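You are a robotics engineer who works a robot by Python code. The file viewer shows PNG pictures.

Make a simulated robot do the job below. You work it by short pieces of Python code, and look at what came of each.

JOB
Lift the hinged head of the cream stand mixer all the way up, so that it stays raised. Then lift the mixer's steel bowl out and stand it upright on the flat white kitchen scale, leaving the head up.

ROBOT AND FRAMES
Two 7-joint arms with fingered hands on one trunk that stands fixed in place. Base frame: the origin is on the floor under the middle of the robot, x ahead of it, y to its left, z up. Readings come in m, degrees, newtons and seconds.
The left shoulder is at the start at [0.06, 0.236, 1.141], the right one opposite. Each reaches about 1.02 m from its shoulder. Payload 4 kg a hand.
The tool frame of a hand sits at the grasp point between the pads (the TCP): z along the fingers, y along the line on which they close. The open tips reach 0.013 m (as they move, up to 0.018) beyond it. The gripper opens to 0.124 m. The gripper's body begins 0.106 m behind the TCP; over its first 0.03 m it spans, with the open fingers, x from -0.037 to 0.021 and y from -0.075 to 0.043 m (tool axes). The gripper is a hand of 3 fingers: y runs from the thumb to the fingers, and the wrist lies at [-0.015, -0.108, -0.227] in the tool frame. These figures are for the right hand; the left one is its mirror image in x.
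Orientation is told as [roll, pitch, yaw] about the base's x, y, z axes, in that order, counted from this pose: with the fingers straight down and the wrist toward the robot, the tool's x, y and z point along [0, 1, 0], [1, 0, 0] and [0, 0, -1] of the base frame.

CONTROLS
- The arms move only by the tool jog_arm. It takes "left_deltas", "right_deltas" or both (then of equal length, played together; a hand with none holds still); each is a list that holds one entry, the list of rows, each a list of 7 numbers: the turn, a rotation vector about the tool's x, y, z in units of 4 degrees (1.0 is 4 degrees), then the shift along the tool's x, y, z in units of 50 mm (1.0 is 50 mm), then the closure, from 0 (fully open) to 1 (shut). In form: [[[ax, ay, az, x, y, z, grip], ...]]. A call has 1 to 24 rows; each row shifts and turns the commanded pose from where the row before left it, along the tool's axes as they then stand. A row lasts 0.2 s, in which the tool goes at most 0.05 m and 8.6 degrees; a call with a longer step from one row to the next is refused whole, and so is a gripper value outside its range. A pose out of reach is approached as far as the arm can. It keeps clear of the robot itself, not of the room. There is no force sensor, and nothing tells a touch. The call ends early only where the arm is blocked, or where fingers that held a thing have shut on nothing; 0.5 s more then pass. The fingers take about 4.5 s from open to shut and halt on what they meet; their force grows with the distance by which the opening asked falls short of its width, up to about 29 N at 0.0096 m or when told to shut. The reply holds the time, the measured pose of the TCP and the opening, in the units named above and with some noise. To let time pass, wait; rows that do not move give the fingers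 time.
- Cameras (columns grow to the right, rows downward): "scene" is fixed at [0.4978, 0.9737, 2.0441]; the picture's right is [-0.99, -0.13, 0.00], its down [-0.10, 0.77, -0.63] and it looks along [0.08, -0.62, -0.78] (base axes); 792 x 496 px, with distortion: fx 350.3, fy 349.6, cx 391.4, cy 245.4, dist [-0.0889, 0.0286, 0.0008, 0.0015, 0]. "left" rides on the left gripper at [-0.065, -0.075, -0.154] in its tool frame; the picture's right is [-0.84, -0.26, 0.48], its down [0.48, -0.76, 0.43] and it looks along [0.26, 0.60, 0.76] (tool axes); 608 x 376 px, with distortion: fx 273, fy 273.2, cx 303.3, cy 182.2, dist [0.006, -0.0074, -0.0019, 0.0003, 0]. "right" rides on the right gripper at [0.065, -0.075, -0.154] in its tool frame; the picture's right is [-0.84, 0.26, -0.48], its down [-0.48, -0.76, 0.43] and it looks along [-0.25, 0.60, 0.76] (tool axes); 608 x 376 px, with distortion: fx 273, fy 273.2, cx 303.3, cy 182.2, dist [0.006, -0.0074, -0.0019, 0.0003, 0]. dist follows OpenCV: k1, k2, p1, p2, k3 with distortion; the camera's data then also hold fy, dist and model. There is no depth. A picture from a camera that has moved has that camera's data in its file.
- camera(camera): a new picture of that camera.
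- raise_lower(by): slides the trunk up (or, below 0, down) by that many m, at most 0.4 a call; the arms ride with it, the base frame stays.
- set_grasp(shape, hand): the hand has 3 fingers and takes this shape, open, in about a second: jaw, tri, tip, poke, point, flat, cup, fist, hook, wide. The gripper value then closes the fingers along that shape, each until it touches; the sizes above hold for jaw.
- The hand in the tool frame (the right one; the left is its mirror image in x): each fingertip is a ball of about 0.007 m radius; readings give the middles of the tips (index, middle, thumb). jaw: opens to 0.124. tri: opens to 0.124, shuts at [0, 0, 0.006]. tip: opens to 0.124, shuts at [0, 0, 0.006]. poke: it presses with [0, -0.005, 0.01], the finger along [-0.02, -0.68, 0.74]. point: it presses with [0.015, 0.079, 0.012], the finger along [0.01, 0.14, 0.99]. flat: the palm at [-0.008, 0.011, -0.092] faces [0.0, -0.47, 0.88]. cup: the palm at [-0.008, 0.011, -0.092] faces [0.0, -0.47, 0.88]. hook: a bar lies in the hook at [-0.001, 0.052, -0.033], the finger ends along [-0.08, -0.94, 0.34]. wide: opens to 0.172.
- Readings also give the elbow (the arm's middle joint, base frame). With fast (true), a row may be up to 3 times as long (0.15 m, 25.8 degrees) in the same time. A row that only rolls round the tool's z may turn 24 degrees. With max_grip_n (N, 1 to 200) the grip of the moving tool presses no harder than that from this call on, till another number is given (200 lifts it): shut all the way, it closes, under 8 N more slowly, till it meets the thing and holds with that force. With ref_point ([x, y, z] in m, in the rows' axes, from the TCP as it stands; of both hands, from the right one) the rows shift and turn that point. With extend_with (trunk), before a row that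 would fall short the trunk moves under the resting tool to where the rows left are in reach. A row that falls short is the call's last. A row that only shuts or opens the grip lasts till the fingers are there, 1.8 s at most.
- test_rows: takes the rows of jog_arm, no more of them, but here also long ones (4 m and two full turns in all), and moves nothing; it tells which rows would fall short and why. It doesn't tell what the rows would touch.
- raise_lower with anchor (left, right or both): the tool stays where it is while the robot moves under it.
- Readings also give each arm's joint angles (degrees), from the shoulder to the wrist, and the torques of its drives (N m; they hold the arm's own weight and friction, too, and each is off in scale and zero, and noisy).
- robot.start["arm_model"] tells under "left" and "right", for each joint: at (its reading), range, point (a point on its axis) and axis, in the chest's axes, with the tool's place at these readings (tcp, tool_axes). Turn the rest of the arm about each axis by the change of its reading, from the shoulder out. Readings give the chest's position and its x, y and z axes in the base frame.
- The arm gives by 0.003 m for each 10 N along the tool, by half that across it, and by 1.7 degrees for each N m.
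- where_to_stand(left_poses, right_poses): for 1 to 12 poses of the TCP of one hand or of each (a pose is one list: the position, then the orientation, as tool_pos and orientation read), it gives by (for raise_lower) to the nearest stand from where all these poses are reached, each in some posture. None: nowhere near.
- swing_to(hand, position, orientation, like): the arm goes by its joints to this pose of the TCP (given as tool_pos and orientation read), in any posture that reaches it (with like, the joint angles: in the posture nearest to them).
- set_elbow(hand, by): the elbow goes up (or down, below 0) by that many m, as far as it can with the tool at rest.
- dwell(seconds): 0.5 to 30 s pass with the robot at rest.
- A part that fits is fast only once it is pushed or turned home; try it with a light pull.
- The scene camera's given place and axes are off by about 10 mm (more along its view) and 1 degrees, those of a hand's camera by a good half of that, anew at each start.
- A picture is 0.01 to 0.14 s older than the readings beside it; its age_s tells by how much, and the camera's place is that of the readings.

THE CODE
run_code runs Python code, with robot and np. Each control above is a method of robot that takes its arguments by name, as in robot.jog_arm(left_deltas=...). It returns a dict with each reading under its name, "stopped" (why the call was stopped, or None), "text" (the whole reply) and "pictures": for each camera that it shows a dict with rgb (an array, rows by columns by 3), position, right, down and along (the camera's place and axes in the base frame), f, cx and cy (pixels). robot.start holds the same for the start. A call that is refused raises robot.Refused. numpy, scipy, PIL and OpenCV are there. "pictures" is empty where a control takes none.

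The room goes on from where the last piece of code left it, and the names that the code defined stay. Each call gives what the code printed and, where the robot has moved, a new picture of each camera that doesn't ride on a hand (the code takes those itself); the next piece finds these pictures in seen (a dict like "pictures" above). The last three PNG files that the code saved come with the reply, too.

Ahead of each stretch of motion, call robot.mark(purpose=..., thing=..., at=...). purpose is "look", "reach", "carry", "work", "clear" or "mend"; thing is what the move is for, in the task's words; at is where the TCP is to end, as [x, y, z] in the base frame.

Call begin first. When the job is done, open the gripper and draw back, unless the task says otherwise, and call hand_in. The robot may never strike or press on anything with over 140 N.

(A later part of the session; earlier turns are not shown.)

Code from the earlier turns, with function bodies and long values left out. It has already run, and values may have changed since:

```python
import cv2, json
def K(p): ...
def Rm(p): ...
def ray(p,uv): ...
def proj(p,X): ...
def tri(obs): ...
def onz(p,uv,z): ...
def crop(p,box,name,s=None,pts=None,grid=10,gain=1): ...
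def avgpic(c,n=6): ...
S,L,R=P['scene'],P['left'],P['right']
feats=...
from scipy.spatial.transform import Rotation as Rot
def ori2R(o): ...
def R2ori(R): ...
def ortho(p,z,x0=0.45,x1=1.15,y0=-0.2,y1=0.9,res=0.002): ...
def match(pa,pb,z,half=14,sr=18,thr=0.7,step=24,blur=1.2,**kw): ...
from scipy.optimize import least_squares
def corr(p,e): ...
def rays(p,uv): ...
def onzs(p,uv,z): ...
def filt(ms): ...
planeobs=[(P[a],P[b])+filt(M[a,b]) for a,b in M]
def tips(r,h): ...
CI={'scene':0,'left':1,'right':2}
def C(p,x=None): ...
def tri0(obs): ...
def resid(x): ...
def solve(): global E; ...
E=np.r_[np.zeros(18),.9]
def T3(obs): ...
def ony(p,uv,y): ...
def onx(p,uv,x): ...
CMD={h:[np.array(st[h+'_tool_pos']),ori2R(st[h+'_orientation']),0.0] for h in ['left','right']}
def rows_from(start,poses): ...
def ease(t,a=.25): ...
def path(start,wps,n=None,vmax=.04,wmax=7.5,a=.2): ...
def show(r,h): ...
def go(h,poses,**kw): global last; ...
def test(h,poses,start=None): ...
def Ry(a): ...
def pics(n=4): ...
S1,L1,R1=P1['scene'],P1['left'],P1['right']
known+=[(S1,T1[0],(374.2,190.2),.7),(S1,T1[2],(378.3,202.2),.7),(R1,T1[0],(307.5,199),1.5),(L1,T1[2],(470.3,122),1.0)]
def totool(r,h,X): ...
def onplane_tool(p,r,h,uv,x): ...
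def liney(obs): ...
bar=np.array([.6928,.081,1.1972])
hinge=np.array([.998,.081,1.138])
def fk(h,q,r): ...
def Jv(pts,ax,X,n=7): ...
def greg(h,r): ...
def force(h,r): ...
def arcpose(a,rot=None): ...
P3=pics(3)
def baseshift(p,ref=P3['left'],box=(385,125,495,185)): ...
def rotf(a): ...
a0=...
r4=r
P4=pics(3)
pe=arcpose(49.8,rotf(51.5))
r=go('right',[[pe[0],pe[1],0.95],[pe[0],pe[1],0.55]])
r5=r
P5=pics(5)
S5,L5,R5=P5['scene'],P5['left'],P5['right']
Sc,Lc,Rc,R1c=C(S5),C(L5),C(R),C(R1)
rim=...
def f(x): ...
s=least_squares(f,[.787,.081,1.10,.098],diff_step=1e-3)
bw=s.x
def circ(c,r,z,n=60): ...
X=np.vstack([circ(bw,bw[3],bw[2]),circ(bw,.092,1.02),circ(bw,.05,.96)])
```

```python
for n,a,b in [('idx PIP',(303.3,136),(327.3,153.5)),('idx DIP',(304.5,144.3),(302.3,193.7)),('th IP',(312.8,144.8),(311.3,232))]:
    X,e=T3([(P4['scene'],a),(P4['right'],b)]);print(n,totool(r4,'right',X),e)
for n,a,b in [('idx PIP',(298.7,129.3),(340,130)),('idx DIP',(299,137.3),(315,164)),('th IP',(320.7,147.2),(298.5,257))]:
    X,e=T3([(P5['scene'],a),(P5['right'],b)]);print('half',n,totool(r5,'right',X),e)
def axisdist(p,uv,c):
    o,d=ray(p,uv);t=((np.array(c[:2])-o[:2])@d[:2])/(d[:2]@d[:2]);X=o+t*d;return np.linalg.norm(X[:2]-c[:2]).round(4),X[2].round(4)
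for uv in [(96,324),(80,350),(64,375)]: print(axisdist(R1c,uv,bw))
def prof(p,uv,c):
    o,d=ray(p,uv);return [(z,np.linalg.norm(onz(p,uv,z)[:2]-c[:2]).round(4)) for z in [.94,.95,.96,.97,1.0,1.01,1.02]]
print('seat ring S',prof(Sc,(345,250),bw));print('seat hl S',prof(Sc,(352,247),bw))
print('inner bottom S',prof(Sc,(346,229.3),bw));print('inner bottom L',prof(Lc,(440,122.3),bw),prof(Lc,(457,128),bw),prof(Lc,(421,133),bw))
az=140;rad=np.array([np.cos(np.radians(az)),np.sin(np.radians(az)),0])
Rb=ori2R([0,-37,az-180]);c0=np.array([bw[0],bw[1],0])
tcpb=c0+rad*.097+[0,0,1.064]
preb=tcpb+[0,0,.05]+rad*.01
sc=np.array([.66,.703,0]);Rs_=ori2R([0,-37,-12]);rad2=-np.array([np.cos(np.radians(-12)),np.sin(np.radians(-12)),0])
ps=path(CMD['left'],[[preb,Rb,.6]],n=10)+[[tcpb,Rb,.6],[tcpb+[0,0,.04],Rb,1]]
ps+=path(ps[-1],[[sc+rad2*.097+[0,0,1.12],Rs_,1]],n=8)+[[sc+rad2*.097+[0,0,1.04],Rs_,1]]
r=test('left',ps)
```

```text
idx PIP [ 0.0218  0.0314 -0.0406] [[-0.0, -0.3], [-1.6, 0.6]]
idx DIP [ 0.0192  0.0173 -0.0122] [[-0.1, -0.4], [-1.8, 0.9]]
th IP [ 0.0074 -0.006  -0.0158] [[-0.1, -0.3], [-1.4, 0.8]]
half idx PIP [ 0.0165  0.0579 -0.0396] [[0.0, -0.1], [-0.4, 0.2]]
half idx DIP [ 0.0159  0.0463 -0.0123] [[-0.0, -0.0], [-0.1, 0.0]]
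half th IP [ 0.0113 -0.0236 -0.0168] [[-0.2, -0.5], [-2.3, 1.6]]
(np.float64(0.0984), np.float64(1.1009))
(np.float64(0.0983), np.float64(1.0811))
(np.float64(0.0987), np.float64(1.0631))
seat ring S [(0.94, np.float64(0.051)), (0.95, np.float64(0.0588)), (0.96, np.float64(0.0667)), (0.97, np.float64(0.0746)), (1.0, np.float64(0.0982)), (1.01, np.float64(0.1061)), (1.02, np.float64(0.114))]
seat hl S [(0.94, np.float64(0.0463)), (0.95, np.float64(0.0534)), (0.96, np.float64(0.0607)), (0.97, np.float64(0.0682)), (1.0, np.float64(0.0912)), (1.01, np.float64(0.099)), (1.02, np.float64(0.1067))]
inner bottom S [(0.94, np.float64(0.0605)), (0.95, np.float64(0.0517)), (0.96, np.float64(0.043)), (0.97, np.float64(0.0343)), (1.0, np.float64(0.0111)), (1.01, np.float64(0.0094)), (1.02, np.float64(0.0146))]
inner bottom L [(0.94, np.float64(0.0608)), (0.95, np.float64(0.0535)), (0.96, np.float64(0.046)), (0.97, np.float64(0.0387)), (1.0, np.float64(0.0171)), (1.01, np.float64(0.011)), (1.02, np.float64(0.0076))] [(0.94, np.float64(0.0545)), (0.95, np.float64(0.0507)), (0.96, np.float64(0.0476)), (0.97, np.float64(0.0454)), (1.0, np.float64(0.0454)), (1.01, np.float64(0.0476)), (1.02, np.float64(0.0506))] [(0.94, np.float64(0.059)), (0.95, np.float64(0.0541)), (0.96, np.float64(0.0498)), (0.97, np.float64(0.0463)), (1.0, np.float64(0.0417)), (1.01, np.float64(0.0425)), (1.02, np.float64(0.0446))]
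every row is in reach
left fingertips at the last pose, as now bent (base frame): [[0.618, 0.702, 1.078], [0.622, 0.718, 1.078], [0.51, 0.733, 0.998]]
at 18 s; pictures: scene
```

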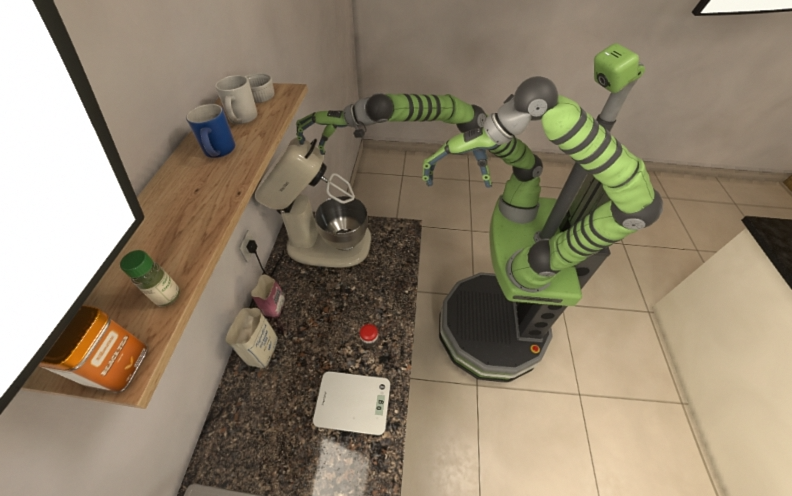

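```python
def go2(pl,pr,**kw):
    global last
    r=robot.jog_arm(left_deltas=[rows_from(CMD['left'],pl)],right_deltas=[rows_from(CMD['right'],pr)],**kw)
    CMD['left']=list(pl[-1]);CMD['right']=list(pr[-1]);last=r
    if r['stopped']: print(r['text'])
    show(r,'left');show(r,'right');return r
Rb=ori2R([0,-30,az-180])
tcpb=c0+rad*.100+[0,0,1.064]
pl=path(CMD['left'],[[c0+rad*.15+[0,0,1.17],Rb,.62]],n=16,a=.15)
full=path(CMD['left'],[[c0+rad*.15+[0,0,1.17],Rb,.62],[c0+rad*.106+[0,0,1.108],Rb,.62],[tcpb,Rb,.62]],n=22,a=.3)
p0,Rr0,g0=CMD['right']
pr=path(CMD['right'],[[p0-.04*Rr0[:,2],Rr0,g0],[np.array([.50,-.10,1.42]),ori2R([0,-12,0]),0.3]],n=17)
pl=[CMD['left']]*2+full;pr=pr+[pr[-1]]*(24-len(pr))
for h,ps in [('left',pl),('right',pr)]:
    rw=np.array(rows_from(CMD[h],ps));print(np.linalg.norm(rw[:,3:6],axis=1).max(),np.linalg.norm(rw[:,:3],axis=1).max()*4);t=test(h,ps);assert 'every row is in reach' in t['text']
print([(round(np.linalg.norm((p[0]-c0)[:2]),3),round(p[0][2],3)) for p in pl[-10:]])
robot.mark(purpose='reach',thing="rim of the mixer's steel bowl",at=tcpb.tolist())
r=go2(pl,pr);r6=r;print(force('left',r),r['left_fingertips'])
P6=pics(4)
X=np.vstack([circ(bw,bw[3],bw[2]),tips(r,'left')])
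crop(P6['scene'],(280,160,440,290),'s.png',gain=1.3,pts=proj(C(P6['scene']),X))
crop(P6['left'],(0,0,608,376),'l.png',s=2,grid=50,pts=proj(C(P6['left']),X))
crop(P6['right'],(0,0,400,376),'r.png',s=3,grid=50,pts=proj(C(P6['right']),X))
```

```text
0.7540842637801017 4.0662047582448775
every row is in reach
left fingertips at the last pose, as now bent (base frame): [[0.75, 0.097, 1.095], [0.761, 0.11, 1.094], [0.662, 0.181, 1.028]]
0.7934278493520922 1.6863421830411658
every row is in reach
right fingertips at the last pose, as now bent (base frame): [[0.535, -0.093, 1.424], [0.535, -0.11, 1.425], [0.466, -0.101, 1.407]]
[(np.float64(0.207), np.float64(1.243)), (np.float64(0.184), np.float64(1.214)), (np.float64(0.161), np.float64(1.185)), (np.float64(0.138), np.float64(1.156)), (np.float64(0.117), np.float64(1.131)), (np.float64(0.106), np.float64(1.109)), (np.float64(0.102), np.float64(1.09)), (np.float64(0.101), np.float64(1.076)), (np.float64(0.1), np.float64(1.067)), (np.float64(0.1), np.float64(1.064))]
t 23.5 stopped None
  tool_pos [0.7085, 0.1429, 1.0642]
  orientation [0.0, -29.9, -39.7]
  grip_width 0.0486
  joint angles [-0.4, 28.0, -3.9, 110.4, 106.9, 29.6, -147.3]
  joint torques [-6.21, -21.02, 3.78, -6.12, 0.29, 0.9, 0.13]
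  elbow [0.2796, 0.3517, 1.4517]
  err mm [-1.1 -1.9  0.2] deg [0.1 0.1 0.3] chest [0.0011, 0.0004, 1.1404]
t 23.5 stopped None
  tool_pos [0.5002, -0.101, 1.4224]
  orientation [0.1, -12.1, 0.1]
  grip_width 0.0869
  joint angles [-27.6, -2.3, 15.9, 96.3, -48.7, 64.0, 48.0]
  joint torques [-3.12, -6.0, 3.34, -8.91, -0.58, -0.6, 0.13]
  elbow [0.0744, -0.3533, 1.523]
  err mm [ 0.2 -1.   2.4] deg [ 0.1 -0.1  0.1] chest [0.0011, 0.0004, 1.1404]
[-4.6  2.6  2.9] [[-0.0079, 0.0307, 0.0047], [0.009, 0.03, 0.0046], [-0.0002, -0.0321, 0.0089]]
at 23 s; pictures: scene, s.png, l.png, r.png
```

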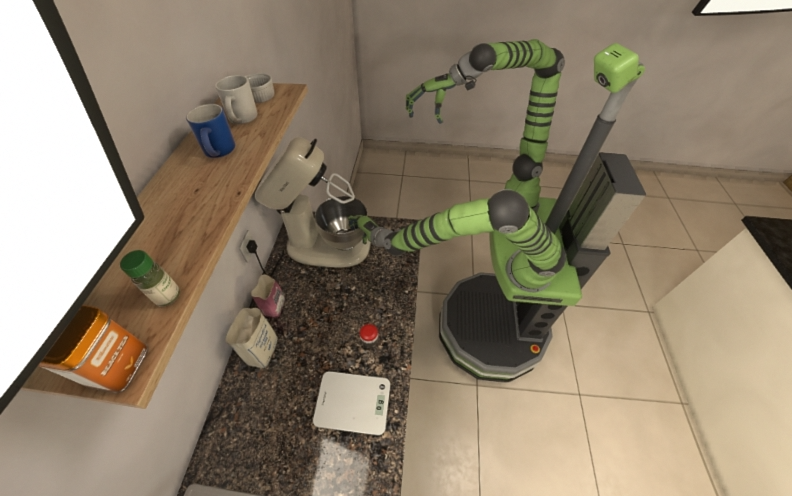

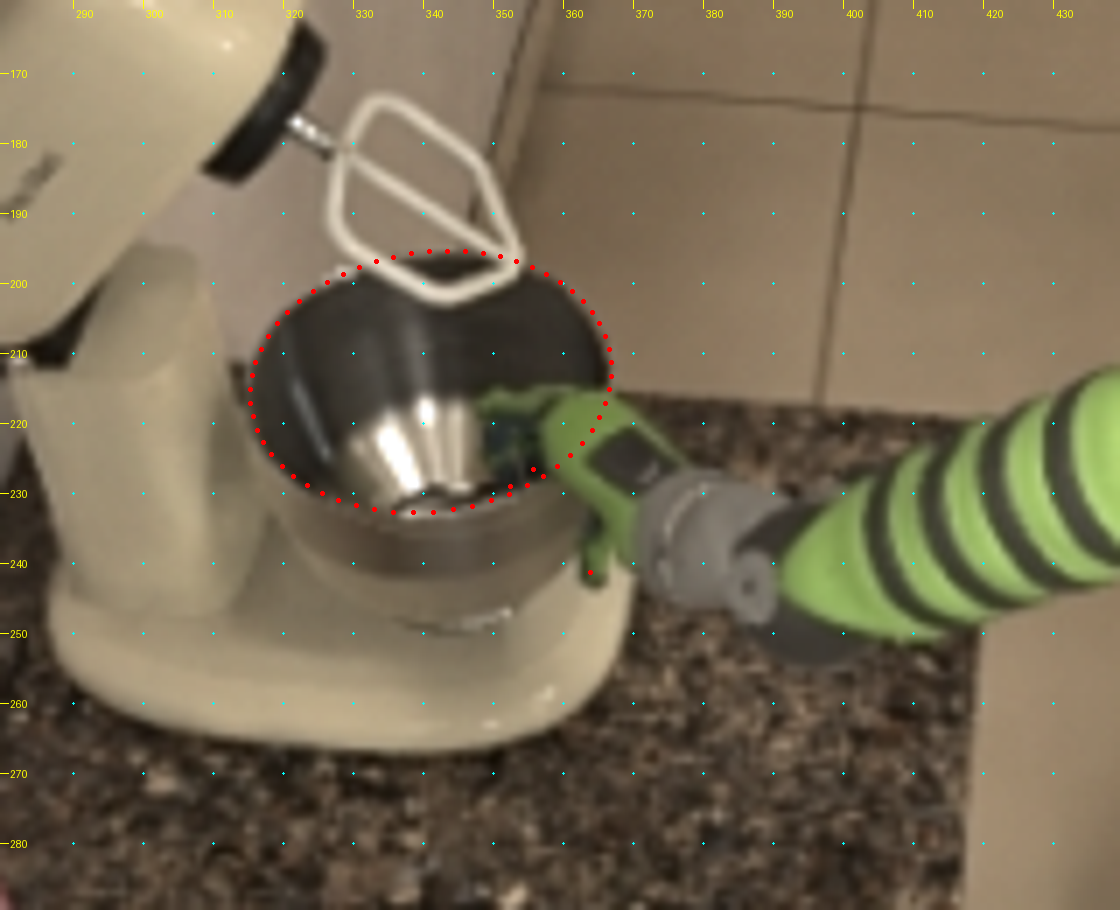

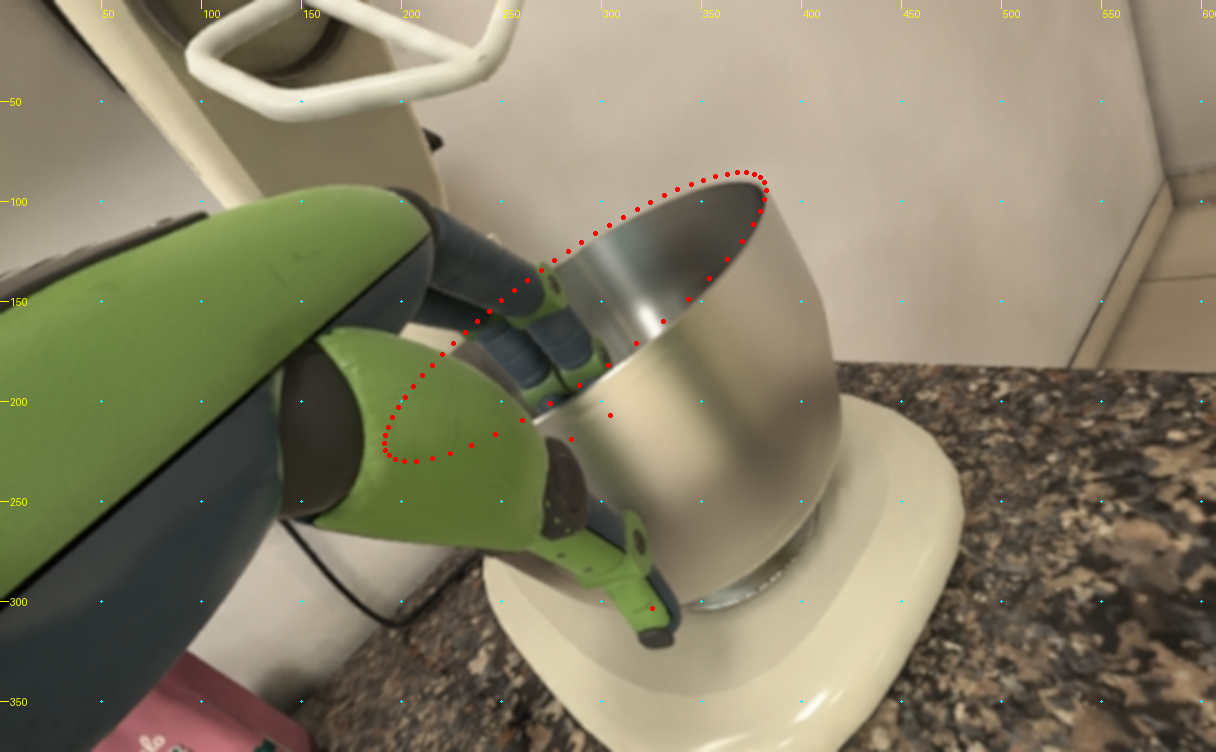

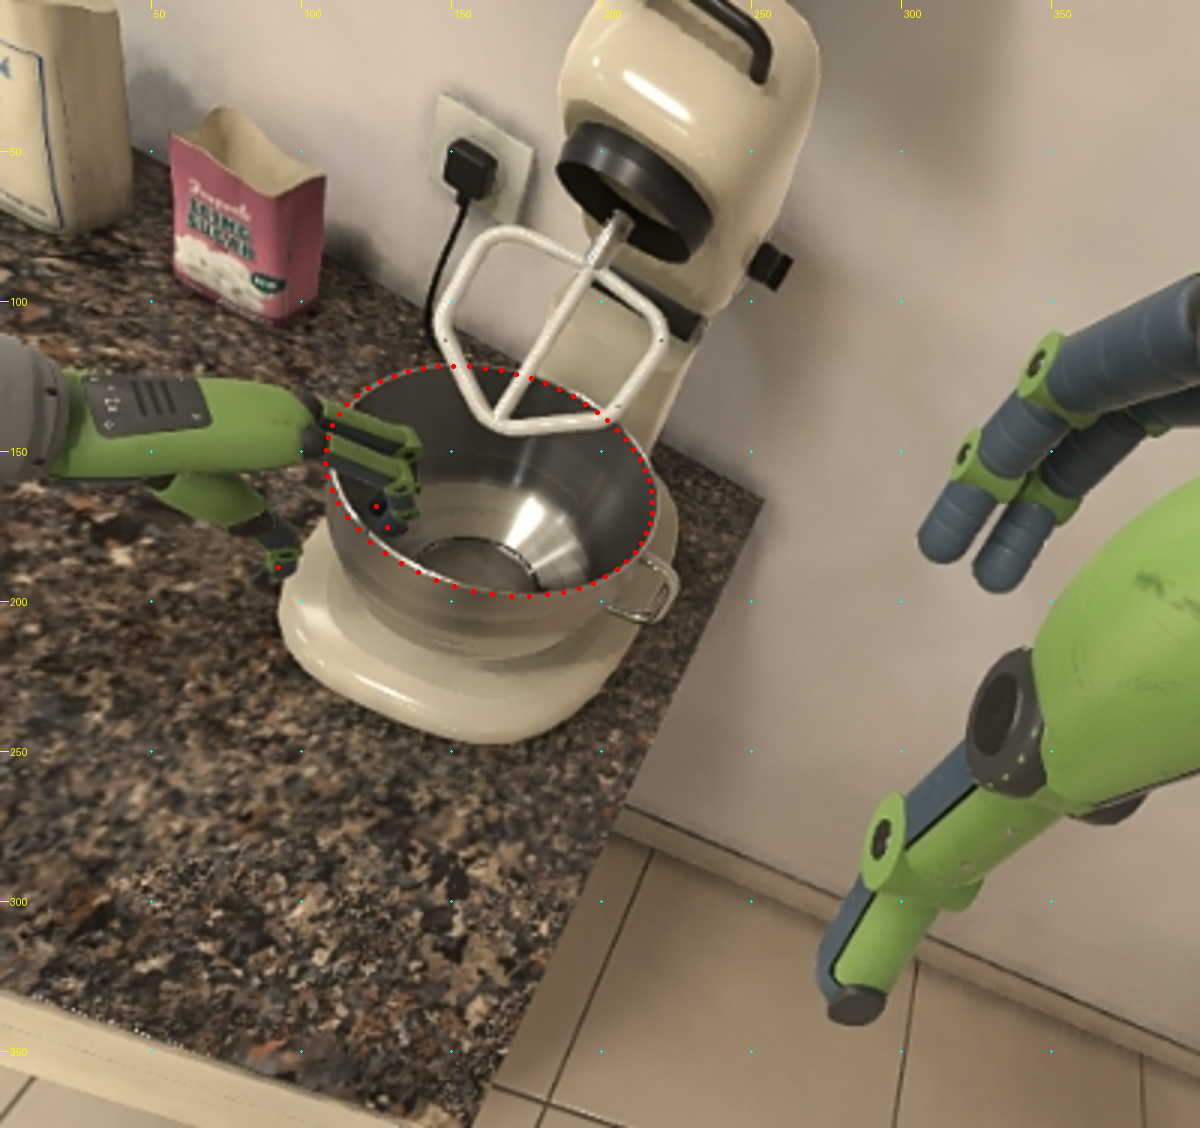

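```python
S6,L6,R6=P6['scene'],P6['left'],P6['right']
for pa,pb in [(S6,R6),(R6,L6),(R,L6),(L,R6)]:
    ms=match(C(pa),C(pb),.909,step=14,sr=10,half=10)
    try:
        f_=filt(ms);print(len(ms),len(f_[0]),np.median([m[3] for m in ms if m[4]>.85],0))
        if len(f_[0])>=8: planeobs.append((pa,pb)+f_)
    except Exception as e: print('few',len(ms))
T6=tips(r6,'left')
known+=[(R6,T6[2],(92,189),1.),(R6,T6[0],(129.3,175.3),1.)]
feats['btip']=[(S5,(353,196.5)),(L5,(442,89.5)),(R6,(164.7,141)),(L6,(241,29))]
feats['bLlow']=[(S5,(342.5,202.5)),(L5,(411,89)),(R6,(146.5,109)),(L6,(143,53.5))]
freeobs=[v for k,v in feats.items() if k!='ctr_corner'];solve()
print(T3(feats['btip']),T3(feats['bLlow']))
rimobs=[(S5,rim[0][1]),(L5,rim[1][1]),(R,rim[2][1]),(R1,[(120,315.5),(97.5,326),(130,360.5)]),(L6,[(300,115),(340,96),(370,89.5),(383,99),(361,136),(330,164),(300,187),(270,208)])]
def fitrim(obs,x0,tilt=False,Rfix=None):
    obs=[(C(p),uv) for p,uv in obs]
    def pts(x):
        a=np.linspace(0,2*np.pi,1500);Rr=Rfix if Rfix else x[3]
        c=np.c_[Rr*np.cos(a),Rr*np.sin(a),0*a]
        if tilt: c=Rot.from_rotvec([x[-2]-1,x[-1]-1,0]).apply(c)
        return c+x[:3]
    def f(x):
        c=pts(x);o=[]
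        for p,uv in obs:
            pc=proj(p,c).astype(np.float32);o+=[cv2.pointPolygonTest(pc,tuple(map(float,u)),True) for u in uv]
        return np.array(o)
    s=least_squares(f,x0,diff_step=5e-4);return s.x,s.fun,pts(s.x)[::25]
bw,e,X=fitrim(rimobs,bw);print(bw,e.round(1))
print('tcp radial',np.linalg.norm(np.array(r6['left_tool_pos'][:2])-bw[:2]))
print('seat',prof(C(L6),(385,292),bw),prof(C(L6),(384,287),bw))
crop(L6,(240,70,490,330),'l.png',grid=20,pts=proj(C(L6),X))
```

```text
99 52 [ 0.00342008 -0.00094549  0.        ]
39 19 [-0.00405597  0.00209051  0.        ]
45 22 [-0.00088114  0.00023522  0.        ]
134 105 [ 0.0032194  -0.00124862  0.        ]
scene [ 0.42 -0.53 -1.11] [ -0.3 -10.8 -25.8] [0.1  0.1  0.07] [2.4 2.3 2.1]
left [ 0.02 -0.18 -0.17] [-5.8 -2.   9. ] [0.06 0.06 0.05] [1.1 0.8 0.8]
right [ 0.08 -0.04 -0.47] [-6.7  4.2 -9.3] [0.06 0.08 0.07] [0.8 1.1 0.7]
z 0.9066110272988295 0.0012092284618160465 cost 105.9041280389404 950
(array([0.7367, 0.0818, 1.193 ]), [[0.1, 0.5], [0.8, -1.0], [0.0, 0.2], [-1.9, 0.2]]) (array([0.7632, 0.132 , 1.2126]), [[0.1, -0.1], [-0.1, -0.3], [-0.5, -0.3], [1.4, 1.1]])
[0.79406258 0.08320741 1.10008123 0.09999365] [ 0.9  0.8  0.8  0.5 -0.3 -0.1  0.1  0.3 -0.4 -0.3 -0.   1.6  0.7 -0.2
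  0.1 -0.7 -0.4  0.1 -0.2  0.7 -0.1 -0.1  0.6  2.3  0.3  0.7 -0.  -0.8
 -0.1 -0.1 -0.2 -0.9 -0.6 -0.8  1.8 -3.2 -7.6 -2.9 -1.6 -0.6  0.2  1.5
  3.1  3.5  2.2]
tcp radial 0.104327184270205
seat [(0.94, np.float64(0.0489)), (0.95, np.float64(0.0579)), (0.96, np.float64(0.0669)), (0.97, np.float64(0.0759)), (1.0, np.float64(0.1029)), (1.01, np.float64(0.1118)), (1.02, np.float64(0.1208))] [(0.94, np.float64(0.0435)), (0.95, np.float64(0.0527)), (0.96, np.float64(0.0619)), (0.97, np.float64(0.0712)), (1.0, np.float64(0.0989)), (1.01, np.float64(0.1082)), (1.02, np.float64(0.1174))]
at 23 s; pictures: l.png
```

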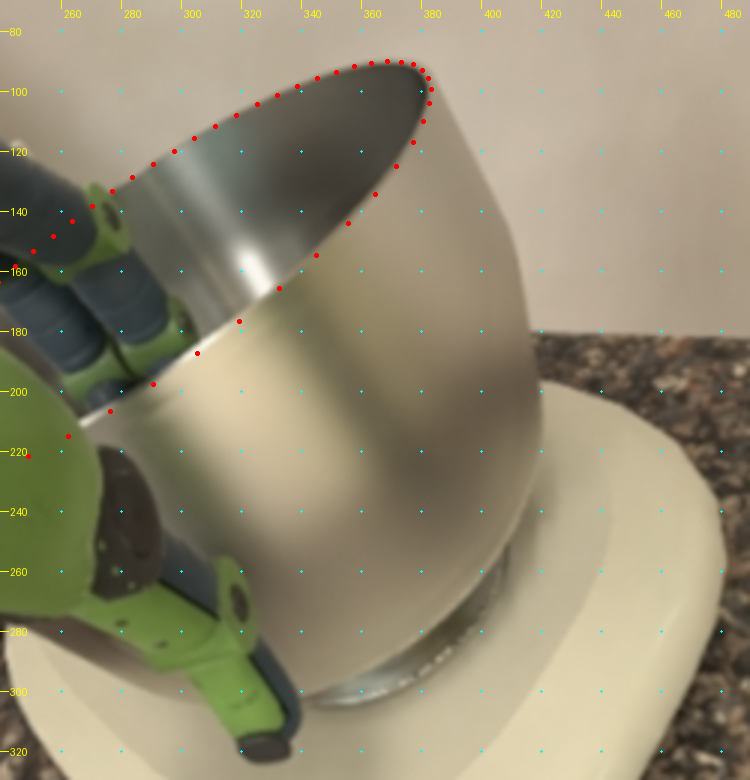

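```python
VIEWS=[]
def addview(*ps):
    for p in ps: p['vid']=len(VIEWS)
    VIEWS.append(ps[0])
for p in [L,R,R1,L5,L6,R6]: addview(p)
def C(p,x=None):
    x=E if x is None else x
    i=CI[p['cam']];e=x[6*i:6*i+6].copy()
    if 'vid' in p and len(x)>=25+6*p['vid']: e=e+x[19+6*p['vid']:25+6*p['vid']]
    return corr(p,e)
def resid(x):
    r=[x[0:3]/np.radians(1),x[3:6]/np.array([.01,.01,.02]),x[6:9]/np.radians(.6),x[9:12]/.006,x[12:15]/np.radians(.6),x[15:18]/.006]
    r.append((x[19:].reshape(-1,6)/np.r_[[np.radians(.25)]*3,[.0018]*3]).ravel())
    cache={}
    def Cc(p):
        if id(p) not in cache: cache[id(p)]=C(p,x)
        return cache[id(p)]
    for pa,pb,ua,ub in planeobs:
        r.append(((proj(Cc(pb),onzs(Cc(pa),ua,x[18]))-ub)/ (0.5*np.sqrt(max(1,len(ua)/20)))).ravel())
    for p,X,uv,s in known:
        dist=np.linalg.norm(X-p['position'])
        if dist<.25: r.append((proj(C(p,x[:19]),X)[0]-uv)/s)
        else: r.append((proj(Cc(p),X)[0]-uv)/np.hypot(s,.002*p['f']/dist))
    for ob in freeobs:
        ob=[(Cc(p),uv) for p,uv in ob];X=tri0(ob)
        for p,uv in ob: r.append((proj(p,X)[0]-uv)/1.0)
    return np.concatenate(r)
E=np.r_[E[:19],np.zeros(6*len(VIEWS))];solve()
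print((E[19:].reshape(-1,6)*np.r_[[57.3]*3,[1000]*3]).round(2))
rimobs[-1]=(L6,[(298,119.5),(340,97.5),(370,89.5),(383,99),(361,133),(330,164),(300,186.5),(270,209)])
bw,e,X=fitrim(rimobs,bw);print(bw,e.round(1))
v=E[19+6*L6['vid']:25+6*L6['vid']];tcp_true=C(L6)['position']+Rm(C(L6)).T@(Rm(C(L6,E[:19]))@(np.array(r6['left_tool_pos'])-C(L6,E[:19])['position']))
print('tcp radial',np.linalg.norm(np.array(r6['left_tool_pos'][:2])-bw[:2]),tcp_true,np.linalg.norm(tcp_true[:2]-bw[:2]))
for uv in [(384,96),(396,119),(408,145),(414,170),(419,200),(417,232),(409,250),(409,262)]: print(axisdist(C(L6),uv,bw))
```

```text
scene [ 0.35 -0.63 -0.85] [  0.3 -11.5 -12.1] [0.13 0.15 0.16] [3.5 2.9 4.1]
left [ 0.2  -0.12 -0.09] [-0.7 -2.9  8.7] [0.2  0.18 0.19] [1.1 1.1 1.8]
right [ 0.27  0.57 -0.3 ] [-2.7  5.   0.5] [0.21 0.23 0.2 ] [1.1 1.  1.7]
z 0.9082431243648521 0.0020668797934707 cost 25.294373676245524 986
[[ 0.04 -0.    0.01  0.48 -0.17  0.36]
 [-0.04 -0.03 -0.06  0.93 -0.18  0.11]
 [ 0.02 -0.01  0.01 -0.4  -0.11  0.37]
 [-0.05 -0.07  0.    0.22 -0.18 -0.29]
 [-0.04  0.07  0.07 -0.46 -0.03  0.53]
 [ 0.03  0.06 -0.01 -0.07  0.18 -1.29]]
[0.7892669  0.07969112 1.100431   0.0980947 ] [ 0.5 -0.1 -0.1 -0.3 -0.9 -0.5  0.1  0.5 -0.  -0.1  0.   0.8  0.2 -0.5
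  0.  -0.7 -0.4 -0.1 -0.7 -0.  -0.9 -0.9 -0.2  1.6 -0.1  0.2 -0.4 -0.9
  0.  -0.  -0.2 -0.8 -0.5 -0.6 -2.   0.6  2.   1.3  1.5  1.6 -0.1  1.
  0.   0.5 -2.3]
tcp radial 0.1025604946804519 [0.70929834 0.14299714 1.06444561] 0.10199324834470203
(np.float64(0.0984), np.float64(1.0976))
(np.float64(0.0987), np.float64(1.076))
(np.float64(0.0979), np.float64(1.05))
(np.float64(0.093), np.float64(1.024))
(np.float64(0.0847), np.float64(0.9894))
(np.float64(0.068), np.float64(0.9495))
(np.float64(0.0511), np.float64(0.9279))
(np.float64(0.0441), np.float64(0.9108))
at 23 s; pictures: none, as the robot has not moved
```

```python
tcpb2=tcpb-rad*.002
r=go('left',[[tcpb2,Rb,.68],[tcpb2,Rb,1.0]]);r7=r;print(force('left',r),r['left_fingertips'])
P7=pics(3)
crop(P7['left'],(200,60,490,330),'l.png',grid=20,pts=proj(C(P7['left']),X))
crop(P7['right'],(60,90,260,260),'r.png',grid=20,pts=proj(C(P7['right']),X))
```

```text
t 26.9 stopped None
  tool_pos [0.7094, 0.1405, 1.0644]
  orientation [0.0, -29.5, -39.7]
  grip_width 0.0
  joint angles [-0.6, 28.2, -3.8, 110.1, 106.6, 29.0, -146.6]
  joint torques [-6.13, -22.13, 4.37, -7.61, 0.47, 1.4, 0.11]
  elbow [0.2834, 0.3505, 1.4527]
  err mm [-1.7 -3.   0.4] deg [0.3 0.4 0.3] chest [0.0012, 0.0005, 1.1404]
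[-3.   2.3  4.9] [[-0.0065, 0.0103, 0.0049], [0.0097, 0.0091, 0.006], [0.0011, -0.0047, 0.0075]]
at 27 s; pictures: scene, l.png, r.png
```

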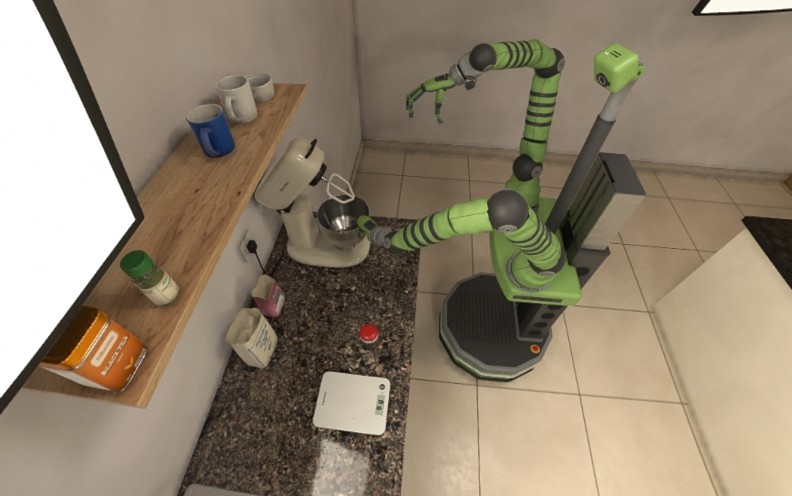

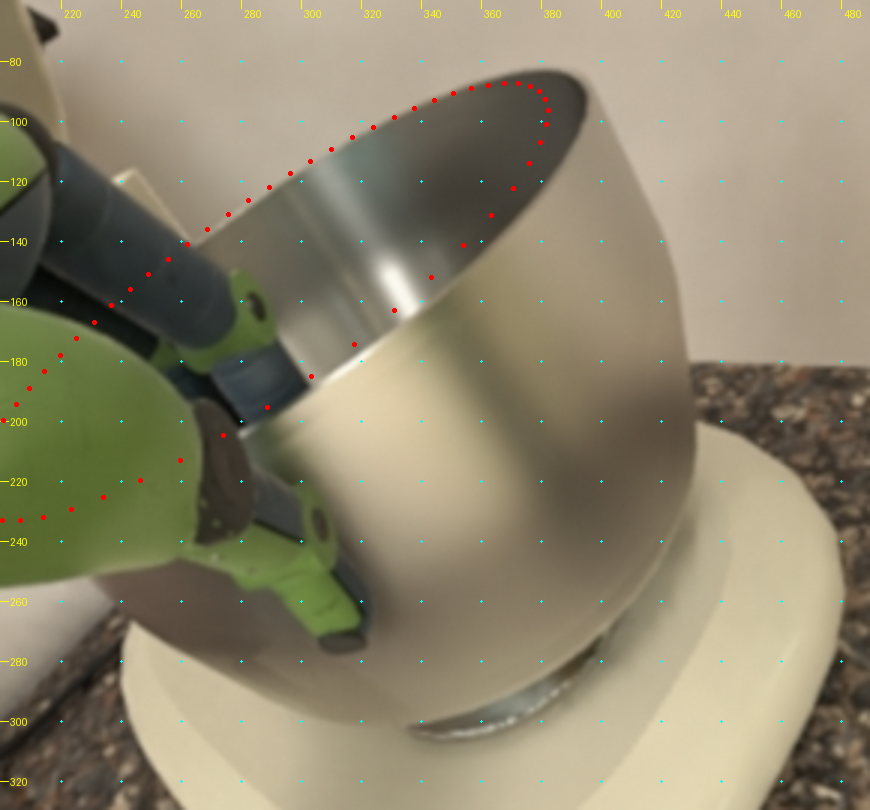

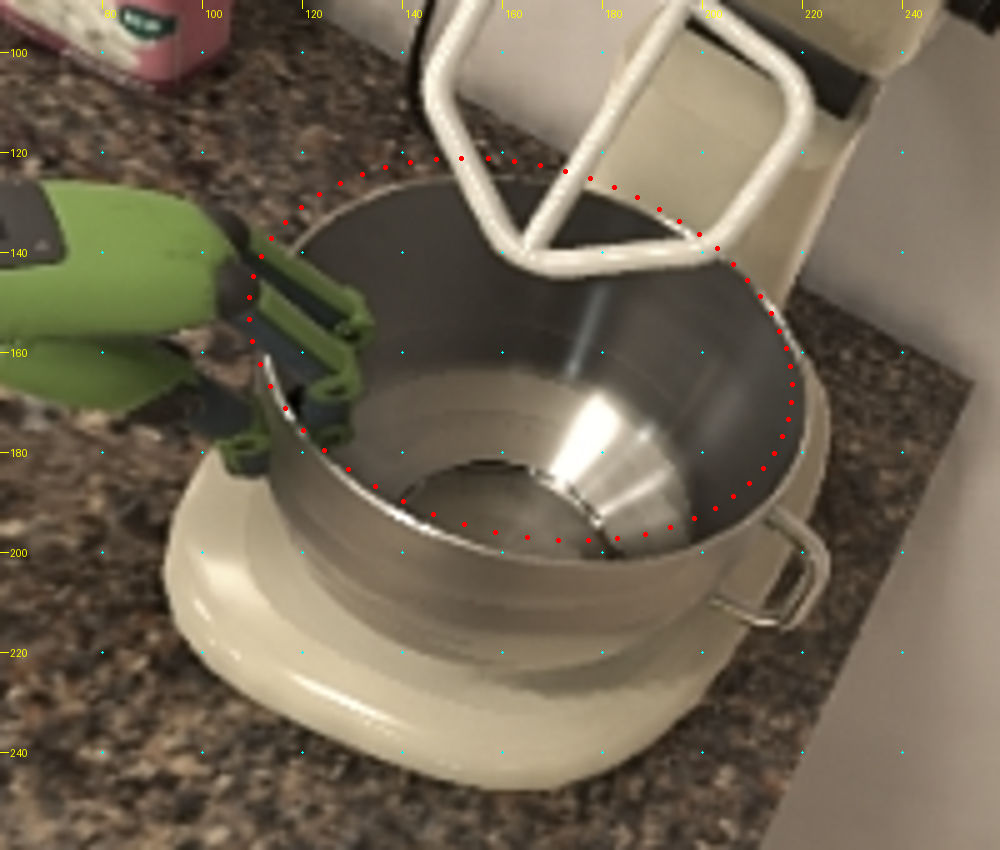

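```python
robot.mark(purpose='carry',thing="mixer's steel bowl, to the kitchen scale",at=[.565,.73,1.04])
r=go('left',path(CMD['left'],[[tcpb2+[0,0,.032],Rb,1.0]],n=5,a=.4));r8=r;print(force('left',r),r['left_fingertips'])
P8=pics(3)
X8=X+np.array(r8['left_tool_pos'])-r7['left_tool_pos']
crop(P8['scene'],(280,160,440,290),'s.png',gain=1.3)
crop(P8['left'],(200,60,490,376),'l.png',grid=20,pts=proj(C(P8['left']),X8))
crop(P8['right'],(60,90,260,260),'r.png',grid=20,pts=proj(C(P8['right']),X8))
```

```text
t 28.4 stopped None
  tool_pos [0.7079, 0.1411, 1.0972]
  orientation [0.3, -29.6, -40.2]
  grip_width 0.0
  joint angles [-1.3, 25.3, -3.2, 108.9, 99.9, 27.1, -138.9]
  joint torques [-6.4, -24.04, 5.54, -9.43, 1.14, 2.41, 0.33]
  elbow [0.2662, 0.3515, 1.462]
  err mm [-3.2 -2.4  1.2] deg [ 0.5  0.1 -0.1] chest [0.0014, 0.0004, 1.1403]
[-4.5  2.1 10.1] [[-0.0077, 0.0087, 0.0035], [0.0079, 0.0116, 0.0069], [0.0026, -0.0046, 0.0064]]
at 28 s; pictures: scene, s.png, l.png, r.png
```

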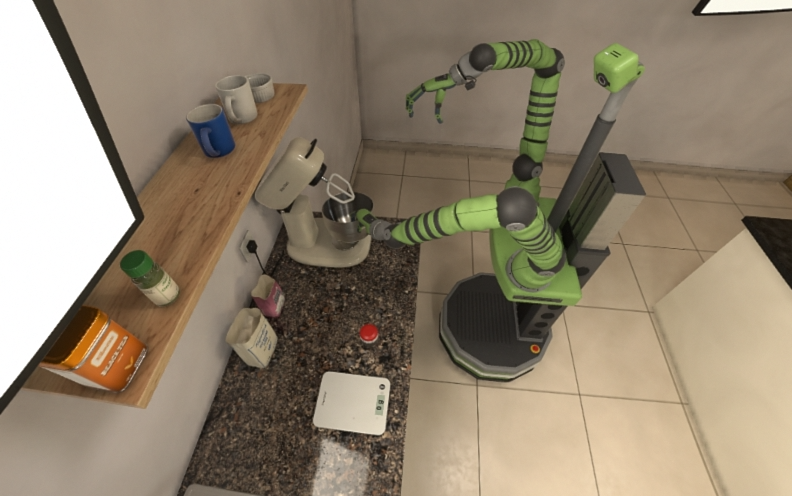

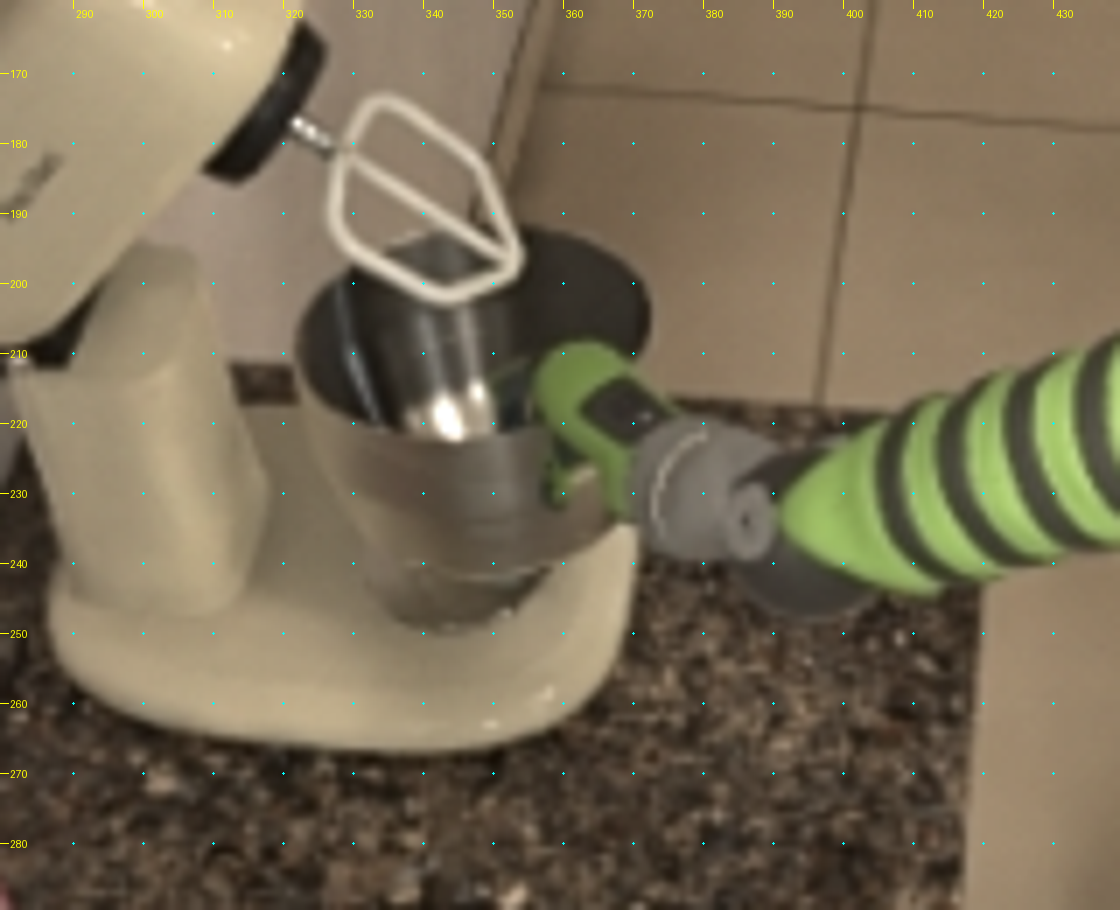

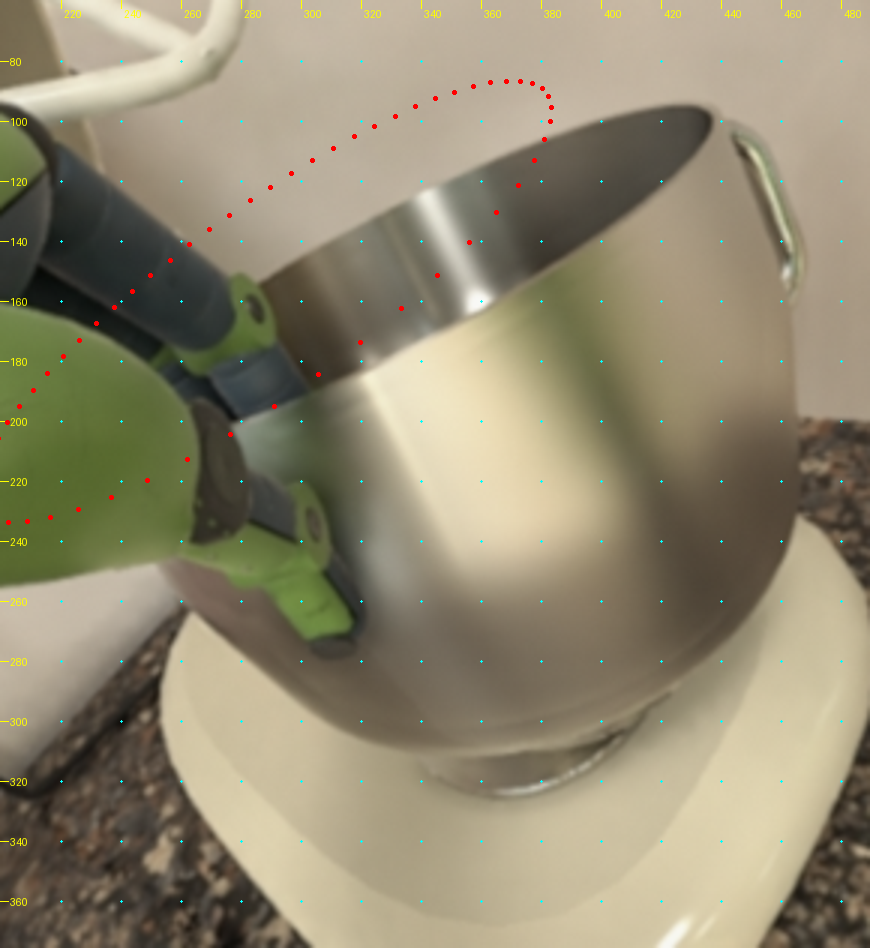

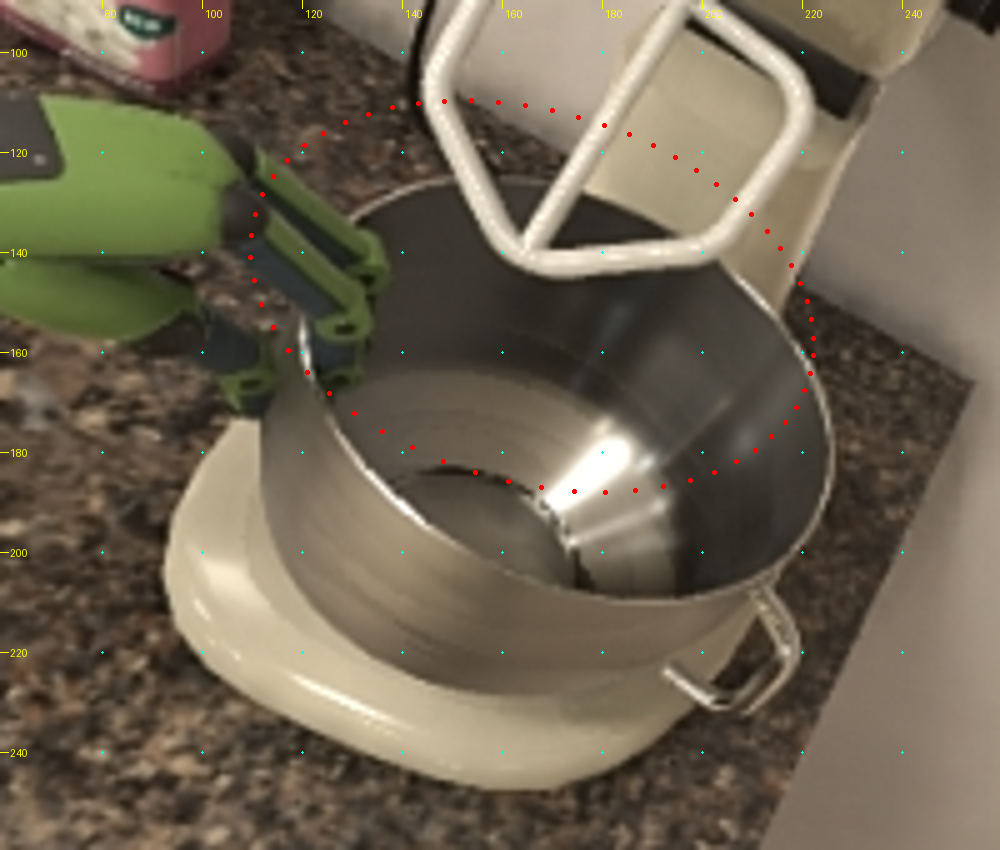

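```python
S8,L8,R8=P8['scene'],P8['left'],P8['right']
ob8=[(S8,[(322,208),(325,215),(333,220.5),(345,222.5),(372.5,204),(369,197),(360,192.5),(342,193),(328,199.5)]),
(L8,[(290,152),(340,122.5),(380,105),(420,93.5),(437.5,99),(420,122),(380,150),(320,183.5),(285,198)]),
(R8,[(119.7,155),(126,173),(140,191),(160,203.5),(190,210),(215,203),(225.5,183),(220,160),(207,145),(165,125.5),(143,126.5),(131,132.5)])]
x8,e,X8=fitrim(ob8,[.77,.06,1.12,1.1,1.0],tilt=True,Rfix=.0978);print(x8,np.degrees(x8[3:]-1),e.round(1))
Rbw=Rot.from_rotvec([x8[3]-1,x8[4]-1,0]).as_matrix()
bot=(Rbw@circ([0,0],.05,-.15).T).T+x8[:3];print('bottom z',bot[:,2].min(),bot[:,2].max(),bot.mean(0),'axis',Rbw[:,2])
print('tips in bowl frame',[(np.hypot(*v[:2]).round(4),v[2].round(4)) for v in (tips(r8,'left')-x8[:3])@Rbw])
P9=pics(3)
print(np.abs(P9['left']['rgb'].astype(int)-L8['rgb']).mean(),baseshift(P9['left'],L8,(380,85,470,170)))
crop(P9['left'],(200,60,490,376),'l.png',grid=20,pts=proj(C(P9['left']),np.vstack([X8,bot])))
print(robot.camera(camera='left')['text'])
```

```text
[0.76903537 0.0517482  1.11427793 1.15867209 1.06119839] [9.09124134 3.50640942] [ 0.6  1.1  0.1 -0.7  0.1 -0.1 -0.2  0.3  0.7  1.5 -0.3 -0.2 -0.   0.1
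 -0.3  0.3 -0.4  0.1 -0.6  0.7 -0.  -0.1 -0.3 -1.1 -0.6 -1.1 -0.7 -0.8
 -1.  -0.7]
bottom z 0.9579904459942283 0.9748932726066795 [0.7598998  0.07543445 0.96644186] axis [ 0.06090382 -0.15790835  0.98557378]
tips in bowl frame [(np.float64(0.0935), np.float64(-0.0315)), (np.float64(0.0937), np.float64(-0.0335)), (np.float64(0.1042), np.float64(-0.0427))]
1.4868668929637925 [-0. -0.]
taken
at 28 s; pictures: l.png
```

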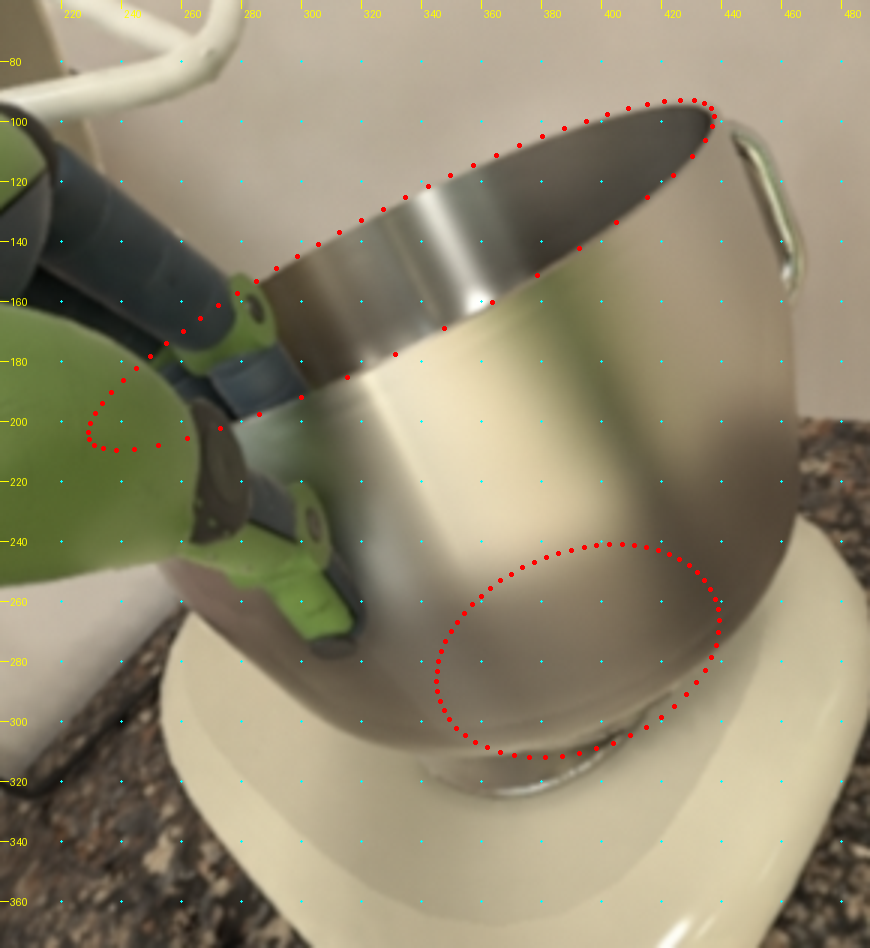

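```python
p0=CMD['left'][0]
def Rl(yaw): return ori2R([0,-30,yaw])
wps=[[p0+[-.004,.018,.022],Rl(-40),1.],[np.array([.665,.38,1.158]),Rl(-30),1.],[np.array([.615,.60,1.158]),Rl(-19),1.],[np.array([.583,.737,1.10]),Rl(-12),1.]]
ps=path(CMD['left'],wps,n=24,a=.3)
t=test('left',ps);assert 'every row is in reach' in t['text']
r=go('left',ps);r10=r;print(force('left',r),r['left_fingertips'])
P10=pics(4)
def carry(X,ra,rb,h='left'):
    A=ori2R(rb[h+'_orientation'])@ori2R(ra[h+'_orientation']).T
    return (X-ra[h+'_tool_pos'])@A.T+rb[h+'_tool_pos']
X10=carry(X8,r8,r10)
crop(P10['scene'],(280,320,440,460),'s.png',gain=1.1,pts=proj(C(P10['scene']),X10))
crop(P10['left'],(200,60,560,376),'l.png',grid=20,pts=proj(C(P10['left']),X10))
crop(P10['right'],(0,0,300,300),'r.png',grid=20)
```

```text
every row is in reach
left fingertips at the last pose, as now bent (base frame): [[0.588, 0.726, 1.101], [0.595, 0.74, 1.1], [0.579, 0.738, 1.093]]
t 33.7 stopped None
  tool_pos [0.5798, 0.7362, 1.0992]
  orientation [-0.3, -30.0, -12.0]
  grip_width 0.001
  joint angles [39.1, 28.5, -26.8, 77.3, 80.1, 65.8, -114.7]
  joint torques [-4.65, -30.16, 0.82, -10.63, 2.42, 1.36, 0.27]
  elbow [0.2207, 0.49, 1.4041]
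  err mm [-3.2 -0.8 -0.8] deg [-0.3  0.1 -0.2] chest [0.0015, 0.0011, 1.1416]
[-1.9  0.   8.9] [[-0.0081, 0.0104, 0.005], [0.0072, 0.0086, 0.0065], [-0.0022, -0.0059, 0.0074]]
at 34 s; pictures: scene, s.png, l.png, r.png
```

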